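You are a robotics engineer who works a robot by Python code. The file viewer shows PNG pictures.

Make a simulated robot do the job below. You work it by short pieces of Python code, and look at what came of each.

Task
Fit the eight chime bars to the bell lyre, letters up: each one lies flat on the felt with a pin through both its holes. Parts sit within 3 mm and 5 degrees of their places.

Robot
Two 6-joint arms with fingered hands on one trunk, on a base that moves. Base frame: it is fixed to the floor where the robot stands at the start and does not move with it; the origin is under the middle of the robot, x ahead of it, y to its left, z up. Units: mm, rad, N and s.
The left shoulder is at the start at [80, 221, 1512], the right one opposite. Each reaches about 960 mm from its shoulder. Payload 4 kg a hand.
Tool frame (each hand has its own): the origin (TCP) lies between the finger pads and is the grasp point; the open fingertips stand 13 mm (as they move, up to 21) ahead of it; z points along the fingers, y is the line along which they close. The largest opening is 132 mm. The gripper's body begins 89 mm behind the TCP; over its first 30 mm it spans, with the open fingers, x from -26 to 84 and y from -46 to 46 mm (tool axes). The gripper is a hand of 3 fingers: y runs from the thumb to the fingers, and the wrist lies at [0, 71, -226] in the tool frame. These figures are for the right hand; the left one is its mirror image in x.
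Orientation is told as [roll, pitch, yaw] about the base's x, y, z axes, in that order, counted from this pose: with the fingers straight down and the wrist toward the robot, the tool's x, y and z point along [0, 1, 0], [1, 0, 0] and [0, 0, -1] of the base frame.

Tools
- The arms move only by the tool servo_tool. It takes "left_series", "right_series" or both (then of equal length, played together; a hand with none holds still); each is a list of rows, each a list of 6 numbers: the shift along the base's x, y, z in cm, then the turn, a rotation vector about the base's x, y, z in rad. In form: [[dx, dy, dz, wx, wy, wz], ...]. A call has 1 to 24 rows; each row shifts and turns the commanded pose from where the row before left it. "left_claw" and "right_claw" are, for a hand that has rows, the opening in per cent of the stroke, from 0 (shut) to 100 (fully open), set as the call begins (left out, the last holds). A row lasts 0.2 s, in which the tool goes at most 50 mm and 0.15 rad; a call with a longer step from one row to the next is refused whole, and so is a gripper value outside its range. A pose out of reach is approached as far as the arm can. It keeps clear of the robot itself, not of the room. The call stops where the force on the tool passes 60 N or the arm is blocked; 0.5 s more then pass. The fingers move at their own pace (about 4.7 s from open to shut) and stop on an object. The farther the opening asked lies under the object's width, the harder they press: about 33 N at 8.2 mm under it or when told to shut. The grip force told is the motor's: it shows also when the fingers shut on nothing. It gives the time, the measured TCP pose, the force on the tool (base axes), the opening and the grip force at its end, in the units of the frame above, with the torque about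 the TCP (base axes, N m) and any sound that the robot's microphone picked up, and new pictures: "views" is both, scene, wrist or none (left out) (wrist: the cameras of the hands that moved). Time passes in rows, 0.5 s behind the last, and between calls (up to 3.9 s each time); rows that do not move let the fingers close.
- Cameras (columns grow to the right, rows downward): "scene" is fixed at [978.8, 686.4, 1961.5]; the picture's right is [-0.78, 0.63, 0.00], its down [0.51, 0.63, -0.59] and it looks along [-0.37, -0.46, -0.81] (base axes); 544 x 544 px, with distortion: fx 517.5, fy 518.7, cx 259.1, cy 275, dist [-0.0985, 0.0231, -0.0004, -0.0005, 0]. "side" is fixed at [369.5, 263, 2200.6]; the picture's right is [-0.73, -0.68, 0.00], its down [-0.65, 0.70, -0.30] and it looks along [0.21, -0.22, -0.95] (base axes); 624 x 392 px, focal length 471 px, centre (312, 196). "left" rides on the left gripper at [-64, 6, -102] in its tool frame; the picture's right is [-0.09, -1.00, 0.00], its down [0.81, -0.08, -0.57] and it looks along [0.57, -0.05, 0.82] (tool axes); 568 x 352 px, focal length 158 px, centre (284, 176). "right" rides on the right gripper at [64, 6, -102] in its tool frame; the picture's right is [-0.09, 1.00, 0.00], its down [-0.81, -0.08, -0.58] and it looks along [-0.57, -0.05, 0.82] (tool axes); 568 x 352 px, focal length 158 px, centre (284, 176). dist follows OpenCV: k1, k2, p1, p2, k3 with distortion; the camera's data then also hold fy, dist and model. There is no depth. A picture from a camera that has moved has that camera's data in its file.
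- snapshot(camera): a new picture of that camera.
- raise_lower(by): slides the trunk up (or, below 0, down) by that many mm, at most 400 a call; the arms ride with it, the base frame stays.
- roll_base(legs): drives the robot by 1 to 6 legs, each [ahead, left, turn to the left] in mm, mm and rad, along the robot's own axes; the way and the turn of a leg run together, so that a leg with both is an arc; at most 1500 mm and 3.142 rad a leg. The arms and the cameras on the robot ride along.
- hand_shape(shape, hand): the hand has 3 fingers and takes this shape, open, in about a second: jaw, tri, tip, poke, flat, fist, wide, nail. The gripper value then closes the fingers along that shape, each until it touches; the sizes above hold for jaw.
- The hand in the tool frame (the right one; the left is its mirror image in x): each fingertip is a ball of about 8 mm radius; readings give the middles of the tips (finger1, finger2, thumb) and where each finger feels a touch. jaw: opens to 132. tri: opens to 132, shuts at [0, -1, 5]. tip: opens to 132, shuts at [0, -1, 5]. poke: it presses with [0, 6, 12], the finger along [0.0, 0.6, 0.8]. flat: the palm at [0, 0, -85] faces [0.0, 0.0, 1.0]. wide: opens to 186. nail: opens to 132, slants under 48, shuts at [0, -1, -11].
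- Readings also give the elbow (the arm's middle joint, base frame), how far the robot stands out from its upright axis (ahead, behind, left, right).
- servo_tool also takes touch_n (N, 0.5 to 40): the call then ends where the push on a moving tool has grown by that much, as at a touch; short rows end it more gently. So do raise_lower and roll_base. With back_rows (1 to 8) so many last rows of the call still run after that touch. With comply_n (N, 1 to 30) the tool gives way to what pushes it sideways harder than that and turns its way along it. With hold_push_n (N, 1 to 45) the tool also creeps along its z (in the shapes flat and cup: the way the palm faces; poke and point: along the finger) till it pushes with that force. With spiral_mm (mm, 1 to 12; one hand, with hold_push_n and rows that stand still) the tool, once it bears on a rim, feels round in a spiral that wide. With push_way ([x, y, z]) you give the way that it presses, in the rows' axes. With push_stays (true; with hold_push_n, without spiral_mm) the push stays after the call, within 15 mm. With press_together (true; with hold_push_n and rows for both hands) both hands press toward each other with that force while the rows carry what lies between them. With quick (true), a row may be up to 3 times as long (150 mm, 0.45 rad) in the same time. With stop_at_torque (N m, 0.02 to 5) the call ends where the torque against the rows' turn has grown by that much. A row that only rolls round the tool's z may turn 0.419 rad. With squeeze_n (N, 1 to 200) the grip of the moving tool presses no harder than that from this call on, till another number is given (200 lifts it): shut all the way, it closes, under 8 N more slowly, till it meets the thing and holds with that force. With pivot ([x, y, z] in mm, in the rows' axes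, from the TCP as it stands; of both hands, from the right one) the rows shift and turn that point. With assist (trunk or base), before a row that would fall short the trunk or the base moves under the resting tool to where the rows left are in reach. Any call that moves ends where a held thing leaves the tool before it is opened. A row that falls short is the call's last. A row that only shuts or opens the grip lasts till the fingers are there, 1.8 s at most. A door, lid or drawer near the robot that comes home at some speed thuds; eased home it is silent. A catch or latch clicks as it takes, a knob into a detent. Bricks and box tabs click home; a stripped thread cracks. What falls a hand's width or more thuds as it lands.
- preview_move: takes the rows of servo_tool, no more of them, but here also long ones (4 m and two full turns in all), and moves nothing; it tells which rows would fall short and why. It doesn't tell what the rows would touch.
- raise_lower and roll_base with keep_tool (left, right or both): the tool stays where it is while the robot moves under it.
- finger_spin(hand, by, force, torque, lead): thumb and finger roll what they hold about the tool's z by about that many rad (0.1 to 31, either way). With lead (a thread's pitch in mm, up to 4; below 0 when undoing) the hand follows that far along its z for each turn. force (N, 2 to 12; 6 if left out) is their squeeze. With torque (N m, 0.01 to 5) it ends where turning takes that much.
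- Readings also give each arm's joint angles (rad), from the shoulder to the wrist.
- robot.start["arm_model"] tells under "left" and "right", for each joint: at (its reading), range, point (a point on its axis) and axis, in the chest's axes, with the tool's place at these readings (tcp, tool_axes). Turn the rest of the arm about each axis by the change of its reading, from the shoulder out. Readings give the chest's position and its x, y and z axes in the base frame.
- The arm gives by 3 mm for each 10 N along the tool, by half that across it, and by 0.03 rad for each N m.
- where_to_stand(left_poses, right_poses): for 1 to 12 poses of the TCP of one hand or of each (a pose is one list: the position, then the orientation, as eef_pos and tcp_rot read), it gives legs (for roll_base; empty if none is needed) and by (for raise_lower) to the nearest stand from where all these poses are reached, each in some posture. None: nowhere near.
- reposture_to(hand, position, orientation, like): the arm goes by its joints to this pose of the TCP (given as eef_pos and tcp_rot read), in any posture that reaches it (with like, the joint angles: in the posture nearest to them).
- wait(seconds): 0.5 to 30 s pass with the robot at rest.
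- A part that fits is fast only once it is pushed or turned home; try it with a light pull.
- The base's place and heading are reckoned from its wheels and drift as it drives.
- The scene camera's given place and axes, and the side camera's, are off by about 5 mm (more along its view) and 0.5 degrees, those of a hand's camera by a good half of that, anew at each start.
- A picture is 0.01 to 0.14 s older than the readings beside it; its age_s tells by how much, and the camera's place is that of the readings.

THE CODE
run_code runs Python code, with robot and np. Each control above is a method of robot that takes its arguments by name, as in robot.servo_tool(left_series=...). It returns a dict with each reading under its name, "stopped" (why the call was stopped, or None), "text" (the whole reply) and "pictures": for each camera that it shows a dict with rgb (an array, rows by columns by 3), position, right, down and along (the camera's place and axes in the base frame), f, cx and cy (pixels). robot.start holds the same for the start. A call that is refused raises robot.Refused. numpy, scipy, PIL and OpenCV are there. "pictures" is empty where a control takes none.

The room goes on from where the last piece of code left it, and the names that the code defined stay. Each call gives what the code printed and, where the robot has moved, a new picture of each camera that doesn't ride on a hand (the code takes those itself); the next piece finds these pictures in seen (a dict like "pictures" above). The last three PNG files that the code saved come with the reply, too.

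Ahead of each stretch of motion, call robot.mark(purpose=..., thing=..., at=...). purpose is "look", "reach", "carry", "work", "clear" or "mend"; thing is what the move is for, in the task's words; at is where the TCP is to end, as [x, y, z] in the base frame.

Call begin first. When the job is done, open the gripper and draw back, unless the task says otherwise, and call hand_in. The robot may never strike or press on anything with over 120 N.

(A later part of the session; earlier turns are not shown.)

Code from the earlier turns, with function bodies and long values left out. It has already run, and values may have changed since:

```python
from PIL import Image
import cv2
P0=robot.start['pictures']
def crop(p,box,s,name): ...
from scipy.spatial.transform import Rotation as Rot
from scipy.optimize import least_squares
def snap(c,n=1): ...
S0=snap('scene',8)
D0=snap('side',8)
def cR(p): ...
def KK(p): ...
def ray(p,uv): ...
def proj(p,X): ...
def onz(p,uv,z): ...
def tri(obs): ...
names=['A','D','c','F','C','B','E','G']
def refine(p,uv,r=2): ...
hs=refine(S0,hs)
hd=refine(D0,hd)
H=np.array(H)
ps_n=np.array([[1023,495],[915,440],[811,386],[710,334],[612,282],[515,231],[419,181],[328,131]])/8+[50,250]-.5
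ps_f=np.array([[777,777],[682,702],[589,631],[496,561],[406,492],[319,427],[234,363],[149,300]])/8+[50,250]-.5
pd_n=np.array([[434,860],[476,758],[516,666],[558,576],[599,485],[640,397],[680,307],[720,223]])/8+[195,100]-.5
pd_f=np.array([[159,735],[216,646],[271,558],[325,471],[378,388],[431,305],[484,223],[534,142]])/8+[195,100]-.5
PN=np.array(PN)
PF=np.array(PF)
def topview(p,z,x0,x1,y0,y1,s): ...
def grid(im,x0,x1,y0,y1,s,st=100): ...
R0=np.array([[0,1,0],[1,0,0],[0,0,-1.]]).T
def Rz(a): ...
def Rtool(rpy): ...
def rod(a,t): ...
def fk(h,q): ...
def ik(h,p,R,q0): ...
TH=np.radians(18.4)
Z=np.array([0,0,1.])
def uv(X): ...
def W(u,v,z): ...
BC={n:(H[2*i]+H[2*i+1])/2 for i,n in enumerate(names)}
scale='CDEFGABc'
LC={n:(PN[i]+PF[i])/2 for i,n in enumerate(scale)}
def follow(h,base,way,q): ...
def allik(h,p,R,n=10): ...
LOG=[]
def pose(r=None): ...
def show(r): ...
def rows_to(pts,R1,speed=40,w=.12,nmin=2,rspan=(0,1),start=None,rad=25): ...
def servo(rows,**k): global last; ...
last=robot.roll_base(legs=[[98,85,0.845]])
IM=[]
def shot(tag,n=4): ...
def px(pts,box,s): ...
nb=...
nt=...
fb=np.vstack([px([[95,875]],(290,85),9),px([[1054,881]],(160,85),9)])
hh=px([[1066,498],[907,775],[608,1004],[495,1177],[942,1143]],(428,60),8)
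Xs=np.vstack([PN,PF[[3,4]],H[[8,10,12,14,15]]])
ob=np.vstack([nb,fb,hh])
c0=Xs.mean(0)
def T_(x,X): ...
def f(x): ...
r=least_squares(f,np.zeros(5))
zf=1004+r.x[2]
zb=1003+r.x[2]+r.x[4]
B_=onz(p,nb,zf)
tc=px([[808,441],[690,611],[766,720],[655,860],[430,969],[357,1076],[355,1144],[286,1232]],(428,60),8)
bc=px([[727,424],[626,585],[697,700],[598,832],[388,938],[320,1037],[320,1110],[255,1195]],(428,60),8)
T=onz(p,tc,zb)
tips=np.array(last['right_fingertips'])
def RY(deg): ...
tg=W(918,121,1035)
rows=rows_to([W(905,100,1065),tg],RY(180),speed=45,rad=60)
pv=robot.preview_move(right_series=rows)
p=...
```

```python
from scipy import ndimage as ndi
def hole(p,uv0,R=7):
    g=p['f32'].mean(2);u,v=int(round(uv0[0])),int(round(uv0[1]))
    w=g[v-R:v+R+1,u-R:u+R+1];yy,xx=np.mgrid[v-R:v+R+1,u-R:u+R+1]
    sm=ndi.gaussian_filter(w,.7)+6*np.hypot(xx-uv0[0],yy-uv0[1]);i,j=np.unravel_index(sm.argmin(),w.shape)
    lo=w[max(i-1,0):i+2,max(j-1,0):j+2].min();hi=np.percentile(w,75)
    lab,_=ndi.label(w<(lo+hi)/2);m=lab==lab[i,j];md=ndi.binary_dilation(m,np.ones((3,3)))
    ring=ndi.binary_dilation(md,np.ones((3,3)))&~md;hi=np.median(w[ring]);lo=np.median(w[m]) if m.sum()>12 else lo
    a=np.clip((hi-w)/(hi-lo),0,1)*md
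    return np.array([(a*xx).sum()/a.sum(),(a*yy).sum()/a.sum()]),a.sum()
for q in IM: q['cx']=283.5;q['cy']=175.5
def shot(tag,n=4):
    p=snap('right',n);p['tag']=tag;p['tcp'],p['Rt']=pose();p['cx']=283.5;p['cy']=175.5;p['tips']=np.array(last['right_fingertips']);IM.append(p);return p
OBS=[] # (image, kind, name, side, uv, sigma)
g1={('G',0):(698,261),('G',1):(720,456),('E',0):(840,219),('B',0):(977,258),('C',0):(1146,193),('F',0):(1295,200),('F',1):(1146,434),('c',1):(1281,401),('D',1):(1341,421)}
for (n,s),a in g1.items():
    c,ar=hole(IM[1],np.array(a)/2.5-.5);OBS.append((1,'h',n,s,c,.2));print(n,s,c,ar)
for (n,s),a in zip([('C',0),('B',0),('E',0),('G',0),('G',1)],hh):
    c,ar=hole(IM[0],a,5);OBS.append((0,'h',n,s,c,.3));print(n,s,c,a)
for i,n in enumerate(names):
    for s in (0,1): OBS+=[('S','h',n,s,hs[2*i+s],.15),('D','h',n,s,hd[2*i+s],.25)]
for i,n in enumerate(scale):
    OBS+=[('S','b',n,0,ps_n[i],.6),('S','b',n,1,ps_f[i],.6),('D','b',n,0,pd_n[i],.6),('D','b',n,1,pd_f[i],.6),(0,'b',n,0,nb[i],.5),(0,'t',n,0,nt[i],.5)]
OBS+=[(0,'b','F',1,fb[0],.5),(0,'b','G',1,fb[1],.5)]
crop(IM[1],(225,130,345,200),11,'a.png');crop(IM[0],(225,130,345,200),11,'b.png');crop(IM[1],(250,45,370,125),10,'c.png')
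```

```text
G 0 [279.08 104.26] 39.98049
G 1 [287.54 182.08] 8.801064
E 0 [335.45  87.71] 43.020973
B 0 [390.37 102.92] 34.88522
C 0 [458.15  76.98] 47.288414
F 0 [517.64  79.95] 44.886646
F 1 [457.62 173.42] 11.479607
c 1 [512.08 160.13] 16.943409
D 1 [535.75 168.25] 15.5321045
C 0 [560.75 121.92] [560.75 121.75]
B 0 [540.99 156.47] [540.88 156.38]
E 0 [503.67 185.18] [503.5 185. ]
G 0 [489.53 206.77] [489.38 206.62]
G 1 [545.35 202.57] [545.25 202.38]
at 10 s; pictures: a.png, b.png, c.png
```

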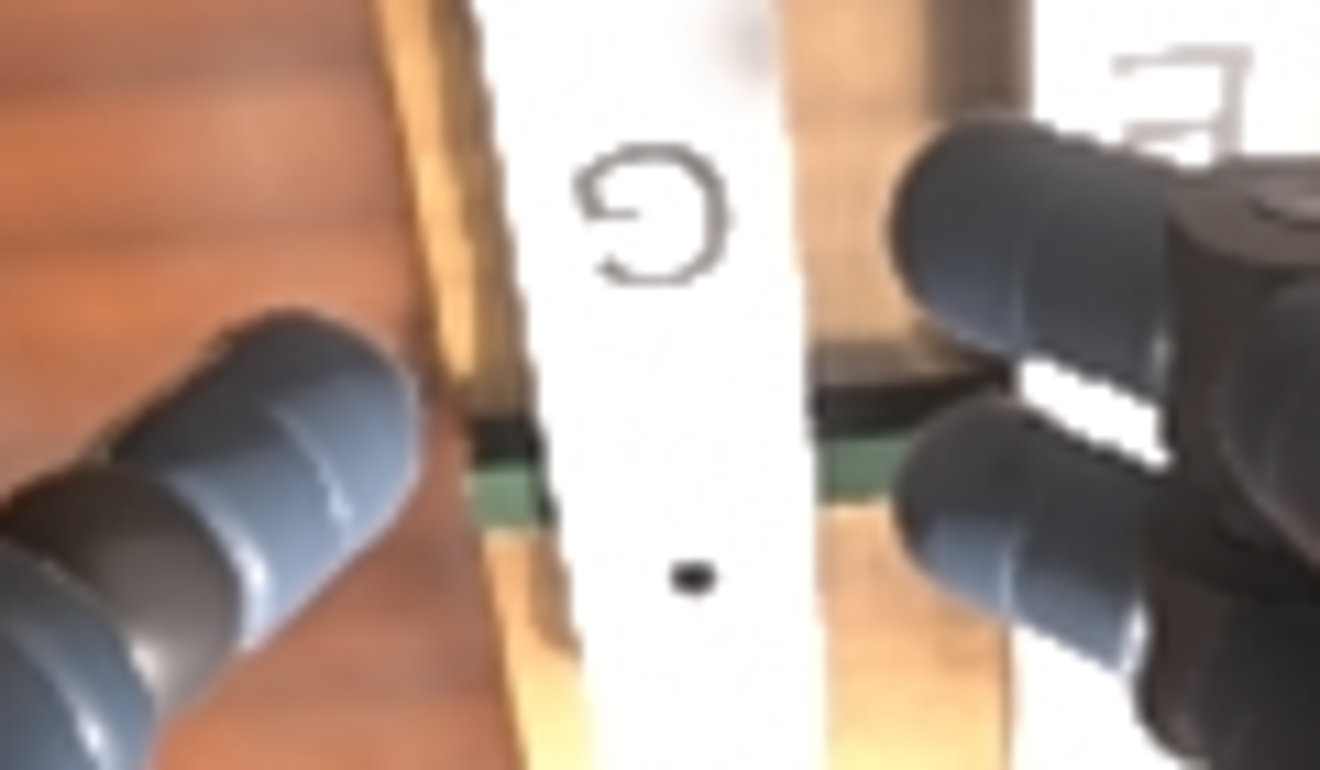

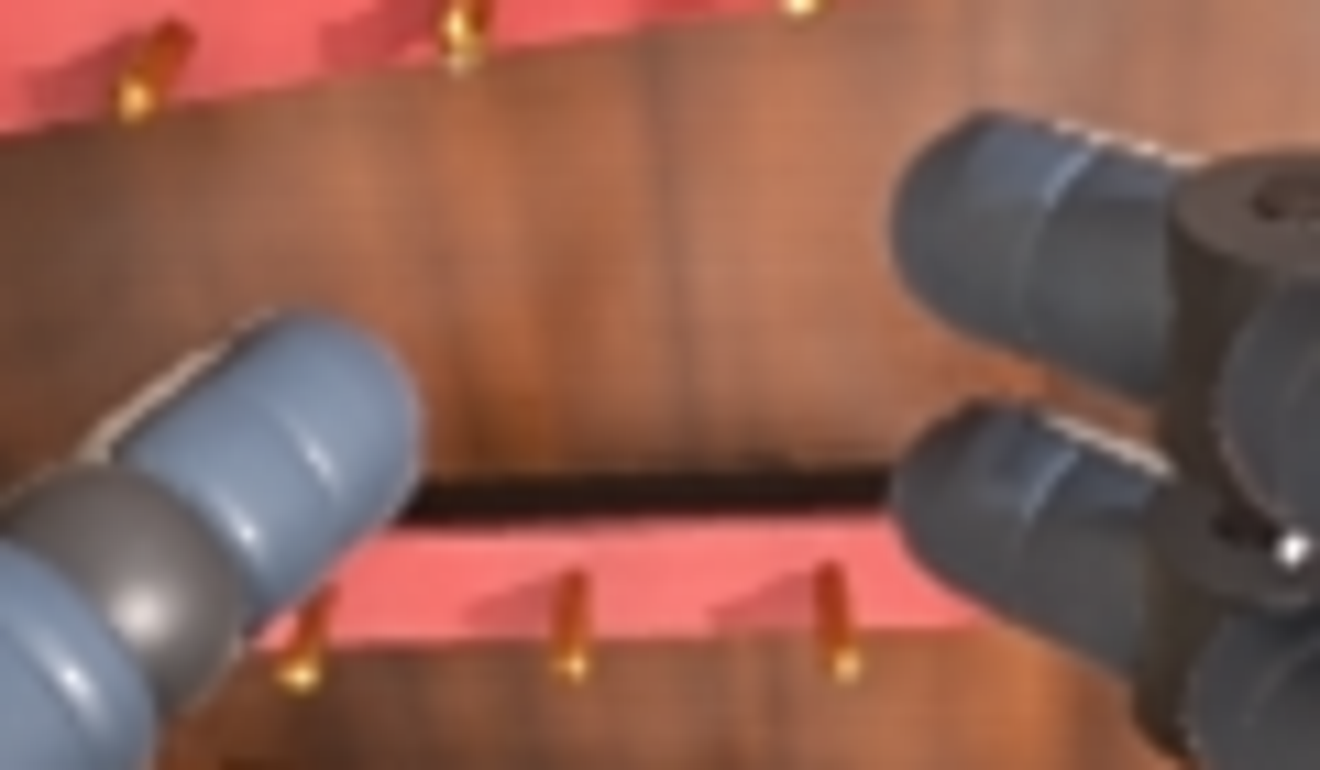

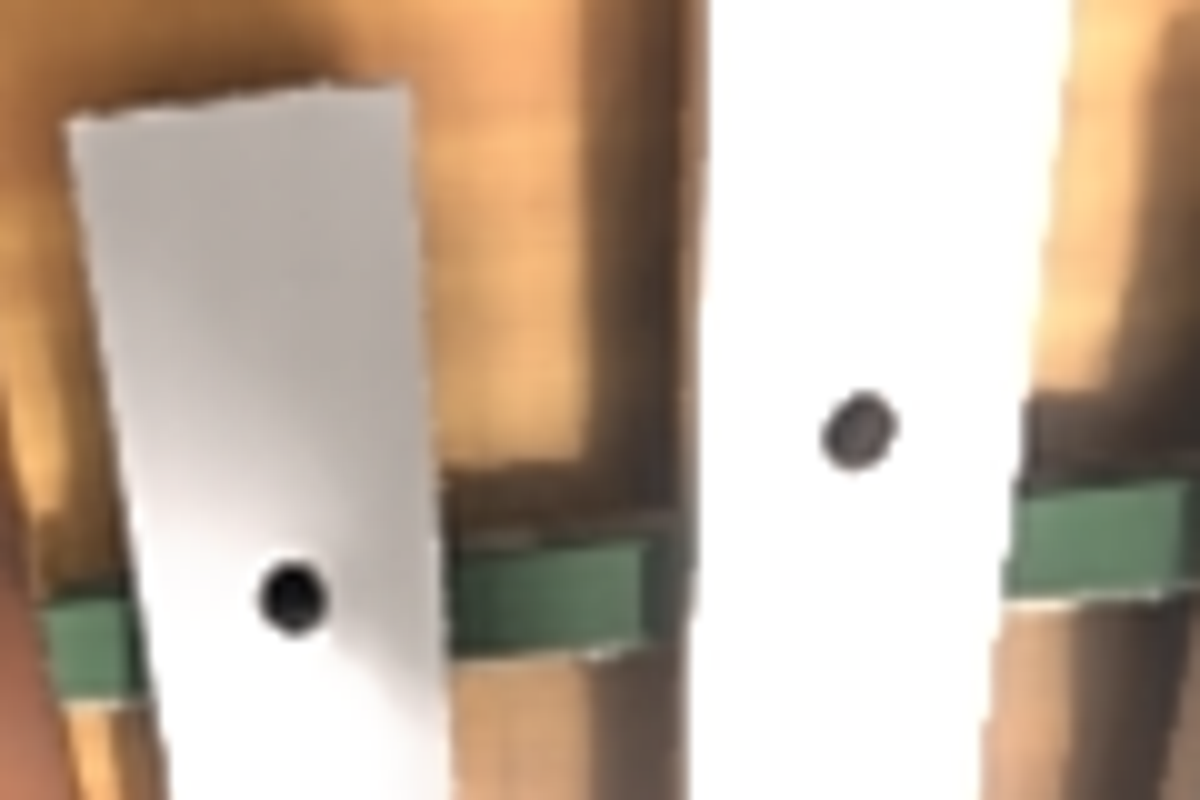

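```python
CT0=np.array([64,6,-102.]);CR0=Rot.from_matrix([q['Rt'].T@cR(q) for q in IM]).mean().as_matrix()
tip_px=px([[1000,225],[985,492],[315,415]],(225,130),11);tip_t=np.array([[12,25,5],[-12,25,5],[0,-25.8,4.2]])
def mk(p,dt,dr):
    q=dict(p);R=cR(p);q['position']=p['position']+R@dt;R=R@Rot.from_rotvec(dr).as_matrix();q['right'],q['down'],q['along']=R.T;return q
def unpack(x):
    return dict(mt=x[0:3],mr=x[3:6]/1000,St=x[6:9],Sr=x[9:12]/1000,Dt=x[12:15],Dr=x[15:18]/1000,bar=x[18:42].reshape(8,3),sp=x[42:50],zb=x[50],ly=x[51:57],im=x[57:].reshape(-1,6))
def point(M,k,n,s):
    i=scale.index(n);h=M['sp'][i]*(s-.5)
    if k=='h':
        u,v,a=M['bar'][i];a=np.radians(a);return W(u-h*np.sin(a),v+h*np.cos(a),M['zb'])
    u,v,z,a,pt,ph=M['ly'];a=np.radians(a);d=-(i-3.5)*pt
    return W(u+h*np.cos(a)-d*np.sin(a),v+h*np.sin(a)+d*np.cos(a),z+(ph if k=='t' else 0))
def camof(M,i):
    if i=='S':return mk(S0,M['St'],M['Sr'])
    if i=='D':return mk(D0,M['Dt'],M['Dr'])
    e=M['im'][i] if i<len(M['im']) else np.zeros(6)
    return mk(IM[i],M['mt']+e[:3],M['mr']+e[3:]/1000)
x_=np.r_[np.zeros(18),np.array([[*uv(BC[n])[:2],0] for n in scale]).ravel(),[103.8,98.3,92.5,89.8,84.7,80,75.4,73.3],991,790,-251,986,0,35.4,19]
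def BA(verbose=True):
    global x_,M
    x0=np.r_[x_,np.zeros(57+6*len(IM)-len(x_))]
    G={}
    for o in OBS:G.setdefault(o[0],[]).append(o)
    act=np.array(list(range(57))+[57+6*i+k for i in G if not isinstance(i,str) for k in range(6)])
    def f(y,det=False):
        x=x0.copy();x[act]=y
        M=unpack(x);res=[]
        for i,os_ in G.items():
            e=proj(camof(M,i),[point(M,*o[1:4]) for o in os_])-[o[4] for o in os_]
            if det:print(i,'rms',np.sqrt((e**2).mean()).round(2),'max',np.abs(e).max().round(2),end='; ')
            res.append((e/np.array([o[5] for o in os_])[:,None]).ravel())
        c=(tip_t-CT0-CR0@M['mt'])@CR0@Rot.from_rotvec(M['mr']).as_matrix();e=c[:,:2]/c[:,2:]*158.3+[283.5,175.5]-tip_px
        if det:print('tips',e.ravel())
        return np.concatenate(res+[e.ravel()/1.,x[0:3]/3,x[3:6]/5,x[6:9]/10,x[9:12]/12,x[12:15]/10,x[15:18]/12,(M['im']/[.4,.4,.4,1,1,1]).ravel()])
    r=least_squares(f,x0[act],loss='soft_l1',f_scale=2);x_=x0.copy();x_[act]=r.x;M=unpack(x_);f(r.x,True)
    s_=np.zeros(len(x0));s_[act]=np.sqrt(np.diag(np.linalg.inv(r.jac.T@r.jac)));SD=unpack(s_)
    for k in ('mt','mr','zb','ly','sp')+(('St','Sr','Dt','Dr','bar','im') if verbose else ()):
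        m=1000 if k[1]=='r' else 1;print(k,M[k]*m,'+-',SD[k]*m if k not in('bar','im') else SD[k][0])
    print('cam in tool',CT0+CR0@M['mt'])
BA()
```

```text
1 rms 0.04 max 0.08; 0 rms 0.21 max 0.6; S rms 0.1 max 0.38; D rms 0.16 max 0.4; tips [-0.09 -1.    0.58  0.44 -0.42  0.51]
mt [-0.22 -0.41 -4.5 ] +- [0.49 0.59 1.62]
mr [-1.67 -2.28 -2.04] +- [2.17 2.2  2.73]
zb 991.6613029742766 +- 1.7083787431220547
ly [ 790.52 -251.91  987.42   -0.32   35.91   18.7 ] +- [1.06 0.67 1.8  0.2  0.14 0.59]
sp [104.47  98.85  93.1   90.52  85.46  80.55  76.    73.91] +- [0.42 0.43 0.4  0.35 0.35 0.43 0.37 0.39]
St [5.47 5.4  0.19] +- [3.34 4.31 2.7 ]
Sr [-5.93  1.52 -3.67] +- [3.86 3.04 2.99]
Dt [-3.14 -3.16  1.44] +- [6.25 6.28 3.16]
Dr [0.16 1.17 2.31] +- [4.71 4.9  3.48]
bar [[775.82 128.65   0.43]
 [646.96 124.92   0.31]
 [871.74 121.31   0.47]
 [727.94 128.37   0.2 ]
 [919.51 125.65   0.27]
 [584.46 119.74   0.45]
 [823.73 128.96   0.4 ]
 [680.06 124.08   0.61]] +- [0.58 0.74 0.27]
im [[-0.01  0.01 -0.01 -0.09 -0.28 -0.26]
 [ 0.   -0.    0.01  0.03  0.18  0.22]] +- [0.39 0.38 0.37 0.96 0.92 0.89]
cam in tool [  66.93    6.05 -105.45]
at 10 s; pictures: none, as the robot has not moved
```

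```python
def toolcam():
    R=CR0@Rot.from_rotvec(M['mr']).as_matrix()
    return dict(position=CT0+CR0@M['mt'],right=R[:,0],down=R[:,1],along=R[:,2],f=158.3,cx=283.5,cy=175.5)
def overlay(p,box,s,name,pts=(),lines=()):
    im=np.array(Image.fromarray(p['rgb']).crop(box).resize((int((box[2]-box[0])*s),int((box[3]-box[1])*s)),Image.BICUBIC))
    t=lambda a:np.round(((np.array(a)+.5-box[:2])*s-.5)*16).astype(np.int32)
    for a in pts: cv2.circle(im,tuple(t(a).tolist()),40,(0,255,0),-1,cv2.LINE_AA,4)
    for l in lines: cv2.polylines(im,[t(l)],True,(0,255,255),1,cv2.LINE_AA,4)
    if name:Image.fromarray(im).save(name)
    return im
def ball(c,X,r=8):
    d=X-c['position'];L=np.linalg.norm(d);d/=L;a=np.cross(d,[0,1,0]);a/=np.linalg.norm(a);b=np.cross(d,a);t=np.linspace(0,6.283,40)[:,None]
    return proj(c,X+r/np.sqrt(1-(r/L)**2)*(np.cos(t)*a+np.sin(t)*b))
tcm=toolcam();to=np.array([[12,74.3,5],[-12,74.3,5],[0,-75.1,4.2]])
a=overlay(P0['right'],(165,150,225,210),11,None,lines=[ball(tcm,X) for X in to]);b=overlay(P0['right'],(355,125,415,185),11,None,lines=[ball(tcm,X) for X in to])
Image.fromarray(np.hstack([a,b])).save('a.png')
overlay(IM[1],(225,130,345,200),11,'b.png',lines=[ball(tcm,X) for X in tip_t])
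def onx(c,uv_,x): d=ray(c,uv_)[0];return c['position']+d*(x-c['position'][0])/d[0]
print(onx(tcm,np.array([861,372])/2.5-.5,21),onx(tcm,np.array([590,456])/2.5-.5,0),onx(tcm,np.array([966,440])/2.5-.5,22),onx(tcm,np.array([463,517])/2.5-.5,11))
c1=camof(M,1);print(uv(onz(c1,px([[66,122],[411,86],[440,620],[143,620]],(250,45),10),M['zb'])))
```

```text
[ 21.    39.13 -15.37] [  0.   -35.6  -13.74] [ 22.    47.92 -47.16] [ 11.   -51.17 -47.21]
[[933.16  48.37 991.66]
 [907.26  48.72 991.66]
 [907.33  85.93 991.66]
 [933.24  83.47 991.66]]
at 10 s; pictures: a.png, b.png
```

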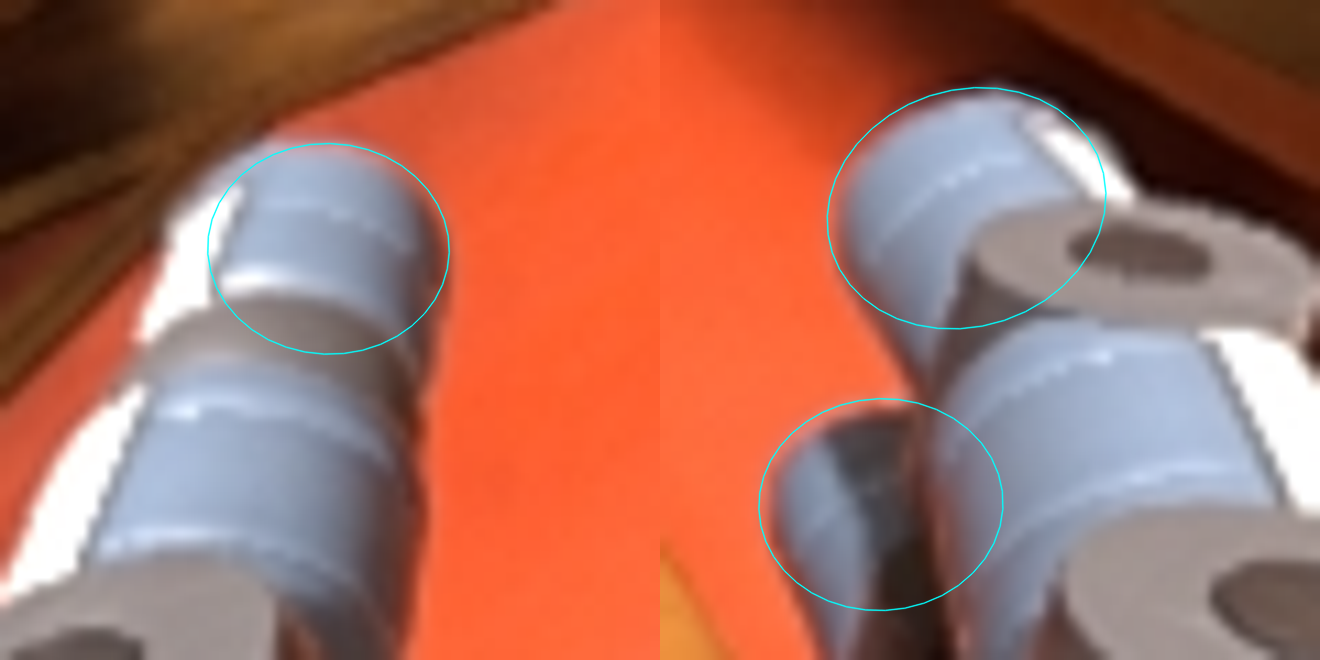

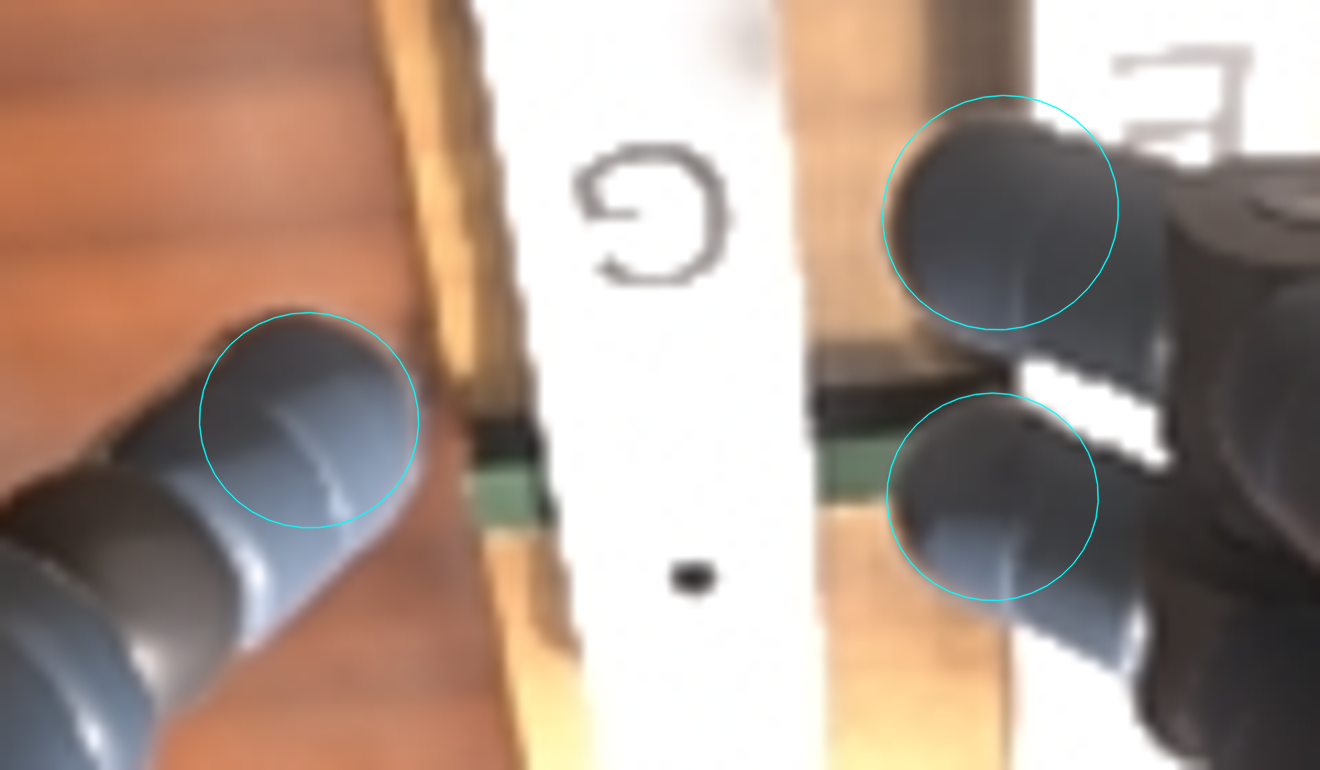

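```python
tip_px=np.vstack([tip_px[:3],px([[312,218],[230,510]],(355,125),11),px([[315,250]],(165,150),11)]);tip_t=np.vstack([tip_t[:3],to])
BA(False)
def cpose(p=None):
    p=p or robot.snapshot(camera='right')['pictures']['right'];R=cR(p)@CR0.T;return p['position']-R@CT0,R
def rpy(R): return Rot.from_matrix(Rz(-TH)@R@R0.T).as_euler('xyz',degrees=True)
def go(pts,R1,speed=45,nmin=2,rad=25,rspan=(0,1),w=.13,tail=0,**k):
    rows=rows_to(pts,R1,speed=speed,nmin=nmin,start=cpose(),rad=rad,rspan=rspan,w=w)+[[0]*6]*tail
    if len(rows)>6:
        pv=robot.preview_move(right_series=rows);assert 'fall short' not in pv['text'],pv['text']
    r=servo(rows,**k);c,R=cpose();print('   cam-pose',uv(c),rpy(R),'err',uv(c-pts[-1]),uv(Rot.from_matrix(R@R1.T).as_rotvec())*57.3,'rows',len(rows));return r
b=M['bar'][scale.index('G')];print(b)
tg=W(b[0]+2.3,b[1],M['zb']+.5)
robot.mark(purpose='reach',thing='chime bar G',at=tg.tolist())
go([tg+12*Z,tg],RY(180+b[2]),speed=10,touch_n=4)
p=shot('gG');crop(p,(184,20,384,260),5,'a.png')
```

```text
1 rms 0.04 max 0.08; 0 rms 0.21 max 0.6; S rms 0.1 max 0.38; D rms 0.16 max 0.4; tips [ 0.16 -0.87  0.74  0.82 -0.9   0.73  0.05 -0.55 -0.4  -0.03  0.41  0.08]
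mt [-0.24 -0.69 -3.12] +- [0.39 0.45 0.74]
mr [-1.66 -1.2  -3.57] +- [2.16 1.73 2.08]
zb 990.2717943944979 +- 0.9225738660837925
ly [ 791.13 -251.78  986.02   -0.21   35.93   18.72] +- [0.71 0.58 1.02 0.16 0.13 0.59]
sp [104.53  98.9   93.16  90.58  85.51  80.6   76.04  73.95] +- [0.4  0.41 0.38 0.33 0.33 0.42 0.35 0.38]
cam in tool [  66.37    5.98 -104.16]
[919.48 126.24   0.38]
t 12.3 uvz [921.6  126.99 991.6 ] rpy [   0.11   -0.06 -179.34] F [ 1.04 -0.66  1.5 ] M [ 0.02  0.08 -0.01] open 33.1 grip 0.1 tips [[12.6, 25.6, 4.8], [-11.4, 24.5, 5.2], [-0.2, -25.8, 4.2]] stop None {'right_touch': [[10.8, 38.0, 2.7], [-12.7, 37.9, 2.7], None], "right joints allow a turn about the tool's z of": [0.873, -0.175]}
   cam-pose [922.9  124.98 992.93] [   0.06   -0.11 -179.39] err [ 1.12 -1.26  2.16] [-0.06  0.11  0.24] rows 6
at 12 s; pictures: scene, side, a.png
```

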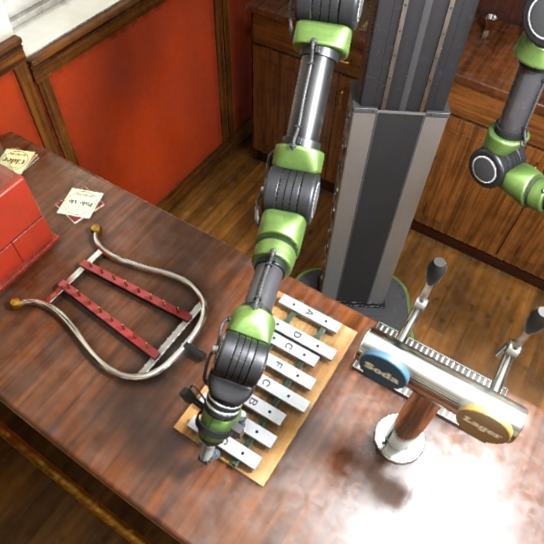

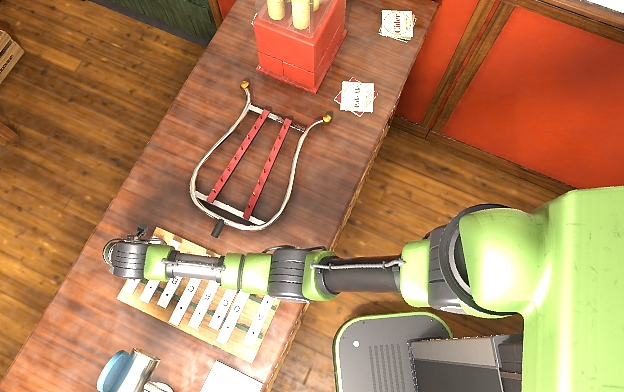

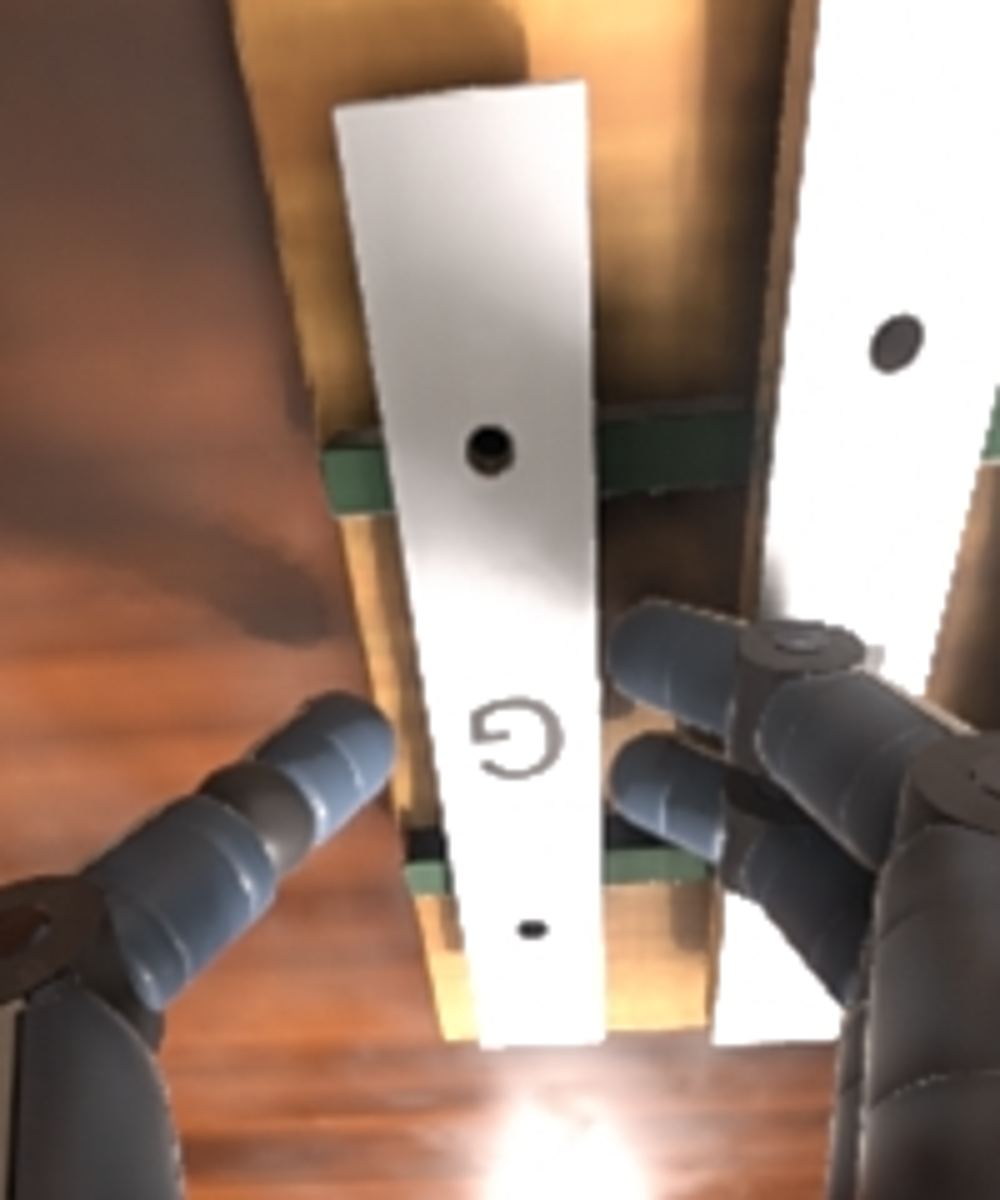

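```python
def addholes(i,keys,sig=.2,tol=4):
    c=camof(M,i)
    for n,s in keys:
        a=proj(c,point(M,'h',n,s))[0]
        if not(9<a[0]<558 and 9<a[1]<342):continue
        h,ar=hole(IM[i],a,9)
        ok=np.linalg.norm(h-a)<tol and ar<160;print(n,s,h,h-a,round(float(ar)),ok)
        if ok:OBS.append((i,'h',n,s,h,sig))
addholes(2,[('G',0),('G',1),('E',0),('B',0),('C',0),('F',1)]);BA(False);print(M['im'])
c,R=cpose()
go([c+W(1.8,0,-2.3)],R,nmin=1)
p=shot('gG2');addholes(3,[('B',0),('C',0),('F',1)])
robot.mark(purpose='reach',thing='chime bar G',at=cpose()[0].tolist())
servo([[0]*6]*3,right_claw=0,squeeze_n=15)
p=shot('gG3');crop(p,(184,20,384,260),5,'a.png');addholes(4,[('B',0),('C',0),('F',1)]);print(uv(cpose()[0]))
```

```text
G 0 [281.57 109.61] [-2.27 -1.99] 75 True
G 1 [290.   205.46] [-1.33 -0.11] 18 True
E 0 [362.81  88.23] [ 0.79 -2.47] 94 True
B 0 [433.9  110.61] [ 0.64 -1.64] 70 True
C 0 [534.03  76.73] [ 2.66 -2.24] 98 True
F 1 [502.85 198.25] [1.66 0.21] 22 True
1 rms 0.14 max 0.38; 0 rms 0.22 max 0.63; S rms 0.1 max 0.38; D rms 0.16 max 0.43; 2 rms 0.19 max 0.53; tips [ 0.05 -0.93  0.69  0.81 -1.02  0.8   0.01 -0.72 -0.38 -0.14  0.28  0.24]
mt [-0.08 -0.57 -3.01] +- [0.38 0.43 0.73]
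mr [-0.54 -1.87 -2.12] +- [1.91 1.62 1.98]
zb 990.8917467435679 +- 0.8927209433928822
ly [ 790.97 -251.65  986.53   -0.33   35.85   18.7 ] +- [0.7  0.57 1.02 0.15 0.13 0.59]
sp [104.31  98.71  93.02  90.44  85.35  80.46  75.89  73.81] +- [0.39 0.41 0.37 0.31 0.31 0.42 0.34 0.37]
cam in tool [  66.19    6.12 -104.14]
[[ 0.03  0.14 -0.14 -0.29 -0.16  0.17]
 [-0.52 -0.3  -0.62  0.1   0.    0.59]
 [ 0.57  0.16  1.01  0.16  0.11 -0.73]]
t 12.9 uvz [923.53 126.77 989.  ] rpy [   0.11   -0.17 -179.34] F [0.82 0.25 2.1 ] M [-0.01  0.09 -0.02] open 33.3 grip 0.1 tips [[12.6, 25.6, 4.8], [-11.4, 24.5, 5.2], [-0.2, -25.8, 4.2]] stop None {'right_touch': [[11.7, 38.5, 0.0], [-12.6, 39.3, 0.3], None], "right joints allow a turn about the tool's z of": [0.873, -0.175]}
   cam-pose [924.41 126.47 988.98] [   0.09   -0.18 -179.35] err [-0.29  1.49 -1.65] [-0.03  0.07  0.03] rows 1
B 0 [440.24 111.67] [-1.67  1.44] 74 True
C 0 [543.83  76.79] [-2.41  1.75] 104 True
F 1 [508.02 200.27] [-1.49  0.64] 21 True
t 14.3 uvz [923.72 126.71 988.5 ] rpy [   0.11    0.   -179.34] F [0.32 0.   0.7 ] M [-0.01  0.01  0.01] open 23.1 grip 14.9 tips [[12.2, 19.8, 4.6], [-12.1, 19.0, 5.5], [0.3, -18.3, 3.1]] stop None {'left_mean force': [0.11, -0.13, -0.2], 'right_mean force': [-0.05, -0.01, 0.43], 'right_touch': [[12.1, 13.7, 4.6], [-11.5, 14.5, 4.8], [-0.4, -12.9, 3.2]], "right joints allow a turn about the tool's z of": [0.873, -0.175]}
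B 0 [441.81 112.21] [-1.96  1.66] 77 True
C 0 [547.    77.04] [-2.45  1.93] 108 True
F 1 [509.83 201.39] [-1.82  0.92] 22 True
[924.97 126.36 988.57]
at 14 s; pictures: scene, side, a.png
```

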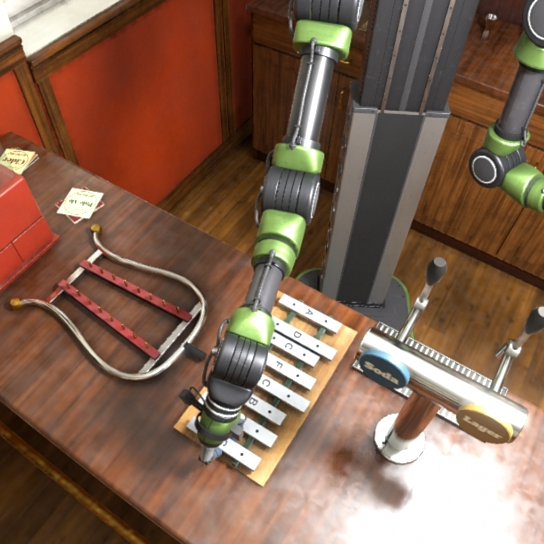

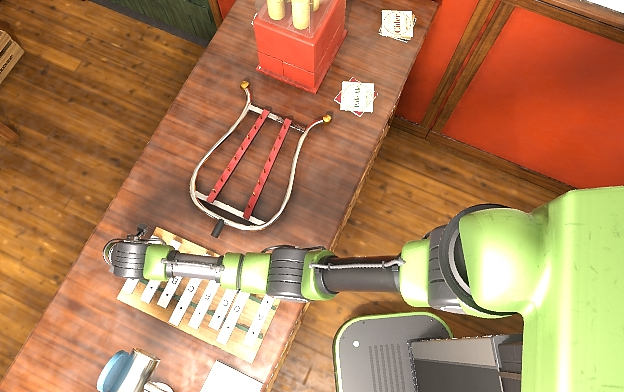

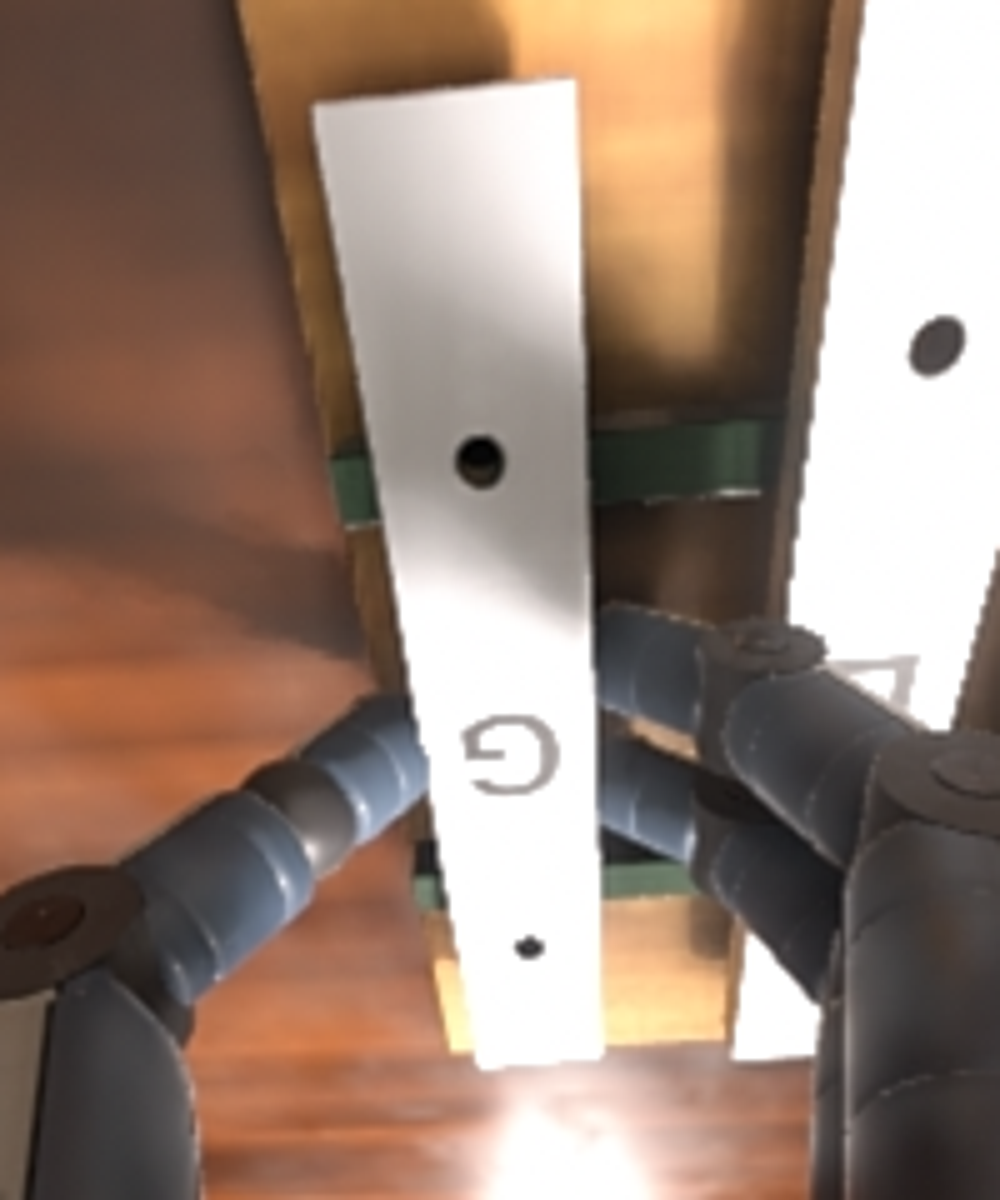

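```python
def fuse(p):
    if 'fused' in p:return
    c,R=cpose(p);p['c_raw']=c;c=(c+p['tcp'])/2;p['position']=c+R@CT0;p['fused']=True
for q in IM:fuse(q)
_shot=shot
def shot(tag,n=4):
    p=_shot(tag,n);fuse(p);p['cmd']=None if CMD is None else (CMD[0].copy(),CMD[1].copy());return p
CMD=None
BA(False);print(M['im'])
def vpose(i):
    c=camof(M,i);t=toolcam();R=cR(c)@cR(t).T;return c['position']-R@t['position'],R
for i in range(len(IM)):c,R=vpose(i);print(IM[i]['tag'],uv(c),rpy(R),uv(IM[i]['tcp']),uv(IM[i]['c_raw']))
for l in LOG[1:]:print(uv(np.sum(l[0],0)[:3]*10))
def inhand(p,n):
    t=toolcam();sp=M['sp'][scale.index(n)]
    hs_=[hole(p,proj(t,[x,0,-1])[0],10)[0] for x in (sp/2,-sp/2)]
    z=least_squares(lambda z:np.linalg.norm(np.diff(onz(t,hs_,z[0]),axis=0))-sp,[0.]).x[0]
    return onz(t,hs_,z),np.array(hs_)
print(inhand(IM[4],'G'))
CMD=list(vpose(4))
def go(pts,R1,speed=45,nmin=2,rad=25,rspan=(0,1),w=.13,tail=0,**k):
    global CMD
    rows=rows_to(pts,R1,speed=speed,nmin=nmin,start=tuple(CMD),rad=rad,rspan=rspan,w=w)+[[0]*6]*tail
    if len(rows)>6:
        pv=robot.preview_move(right_series=rows);assert 'fall short' not in pv['text'],pv['text']
    r=servo(rows,**k);c,R=cpose();c=(c+pose()[0])/2
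    print('   err',uv(c-pts[-1]),uv(Rot.from_matrix(R@R1.T).as_rotvec())*57.3,'rows',len(rows))
    CMD=[c,R] if r['stopped'] else [np.array(pts[-1],float),R1]
    return r
def slot(n): return (point(M,'b',n,0)+point(M,'b',n,1))/2
hG,_=inhand(IM[4],'G');c=CMD[0];R1=RY(90+M['ly'][3])
tg=slot('G')+(19+9+7)*Z-R1@hG.mean(0)
robot.mark(purpose='carry',thing='chime bar G',at=(tg-26*Z).tolist())
go([c+55*Z,tg+22*Z,tg],R1,rspan=(.17,.9),rad=30)
p=shot('oG');crop(p,(0,0,568,352),2.5,'a.png');print(inhand(p,'G'))
```

```text
1 rms 0.13 max 0.39; 0 rms 0.21 max 0.62; S rms 0.1 max 0.36; D rms 0.16 max 0.43; 2 rms 0.2 max 0.57; 3 rms 0.02 max 0.03; 4 rms 0.07 max 0.1; tips [ 0.01 -0.95  0.67  0.79 -1.08  0.79  0.05 -0.77 -0.34 -0.17  0.24  0.24]
mt [ 0.04 -0.66 -2.95] +- [0.37 0.42 0.73]
mr [-1.34 -2.52 -1.97] +- [1.82 1.57 1.92]
zb 990.4503598137595 +- 0.7933823563341373
ly [ 790.42 -251.42  986.2    -0.35   35.93   18.74] +- [0.69 0.56 0.97 0.15 0.12 0.59]
sp [104.51  98.9   93.21  90.62  85.53  80.6   76.01  73.94] +- [0.37 0.39 0.35 0.29 0.29 0.41 0.33 0.37]
cam in tool [  66.23    6.24 -104.03]
[[ 0.02  0.09 -0.04 -0.17 -0.34  0.14]
 [-0.37  0.23 -0.31 -0.28 -0.08  0.99]
 [ 0.07  0.22  0.47  0.32 -0.01 -0.48]
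 [ 0.11 -0.19 -0.1   0.17  0.04 -0.08]
 [ 0.22 -0.34  0.04 -0.1   0.32 -0.42]]
l0 [ 751.1  -249.6  1076.73] [ 0.09 -0.11 88.93] [ 750.18 -249.24 1076.9 ] [ 751.9  -249.91 1076.37]
hG [ 919.23  121.76 1034.59] [  0.11   0.09 179.66] [ 918.79  121.71 1034.  ] [ 918.92  121.82 1034.37]
gG [922.22 126.41 991.99] [   0.07   -0.1  -179.36] [921.6  126.99 991.6 ] [922.9  124.98 992.93]
gG2 [923.83 126.4  988.96] [   0.1    -0.18 -179.35] [923.53 126.77 989.  ] [924.41 126.47 988.98]
gG3 [924.07 126.31 988.32] [   0.11    0.01 -179.35] [923.72 126.71 988.5 ] [924.97 126.36 988.57]
[167.82 370.24 -41.9 ]
[  2.87   4.42 -43.6 ]
[ 1.8  0.  -2.3]
[0. 0. 0.]
(array([[ 42.76,   1.35,  -2.88],
       [-42.77,   1.36,  -2.88]]), array([[279.66, 111.87],
       [289.41, 209.13]]))
t 19.0 uvz [ 788.39 -270.27 1020.  ] rpy [ 0.23 -0.06 89.66] F [-0.09 -0.28 -1.4 ] M [-0.02  0.02  0.03] open 21.9 grip 15.5 tips [[12.1, 17.4, 4.6], [-11.3, 17.9, 4.9], [-0.2, -18.6, 4.7]] stop None {'right_touch': [[12.2, 12.5, 5.0], [-10.6, 13.9, 5.6], [-0.1, -13.3, 2.8]], "right joints allow a turn about the tool's z of": [0.698, -1.047]}
   err [-1.43  0.17  1.58] [ 0.03  0.08 -0.  ] rows 21
(array([[ 42.65,   0.13,  -1.98],
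       [-42.88,   0.13,  -1.98]]), array([[277.73, 111.88],
       [288.07, 208.57]]))
at 19 s; pictures: scene, side, a.png
```

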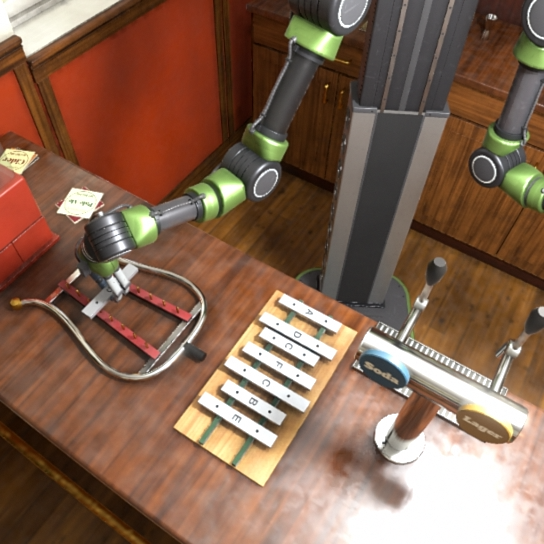

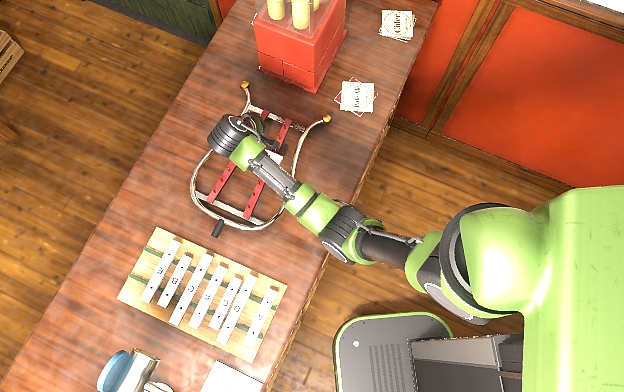

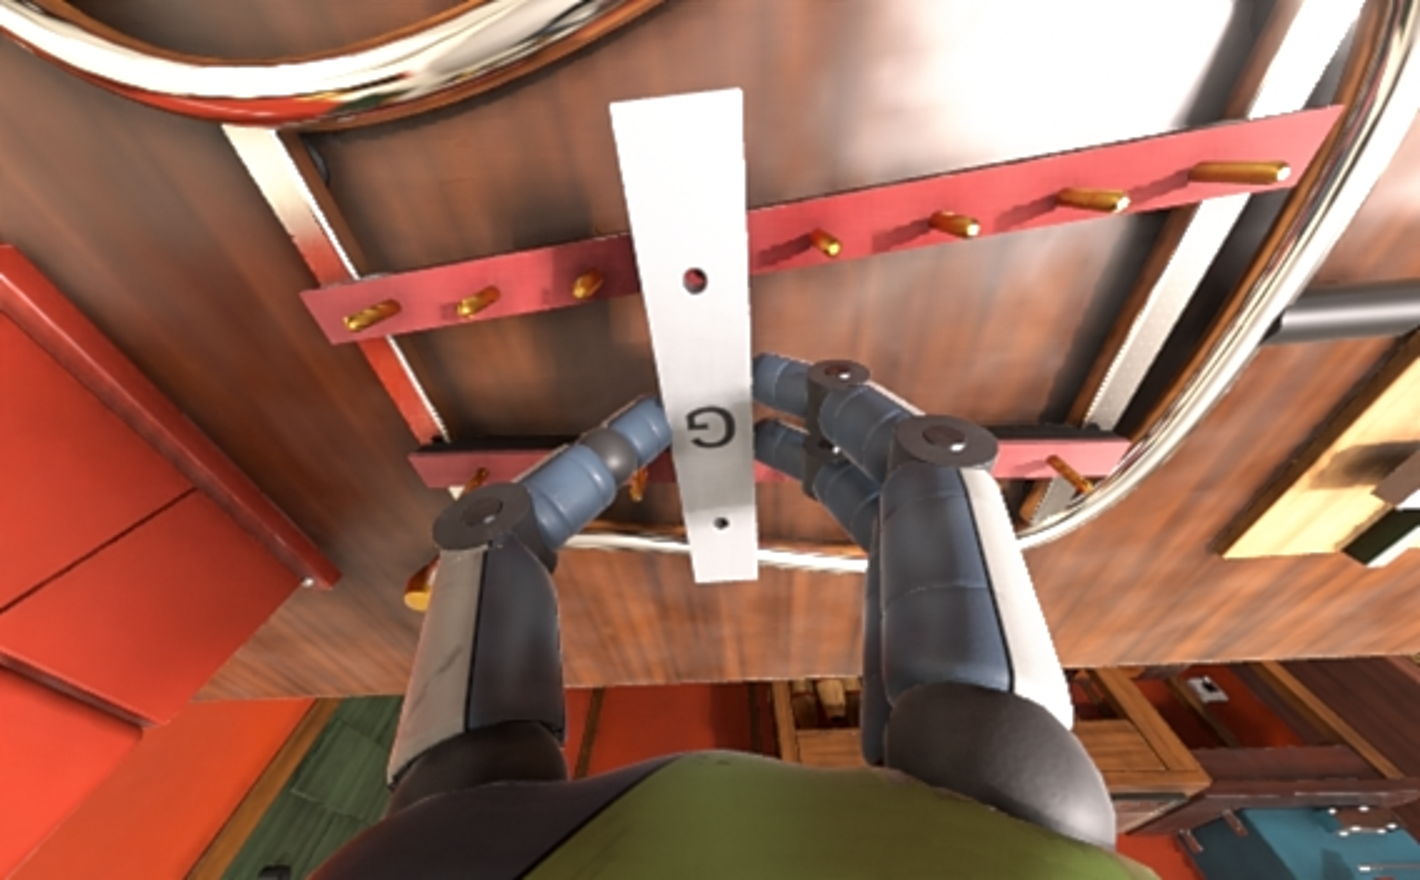

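```python
def pinlines(c,r=2.,ph=None):
    L=[];t=np.linspace(0,6.283,24);ci=np.c_[np.cos(t),np.sin(t),0*t]
    for n in scale:
        for s in (0,1):
            L+=[proj(c,point(M,'b',n,s)+r*ci),proj(c,point(M,'t',n,s)+.5*r*ci)]
    return L
c=camof(M,5)
Image.fromarray(np.vstack([overlay(p,(130,95,290,140),9,None),overlay(p,(155,170,315,215),9,None)])).save('a.png')
Image.fromarray(np.vstack([overlay(p,(310,65,470,110),9,None),overlay(p,(400,38,560,90),9,None),overlay(p,(310,165,470,210),9,None)])).save('b.png')
overlay(p,(120,40,540,220),3.5,'c.png',lines=pinlines(c));
```

```text
at 19 s; pictures: a.png, b.png, c.png
```

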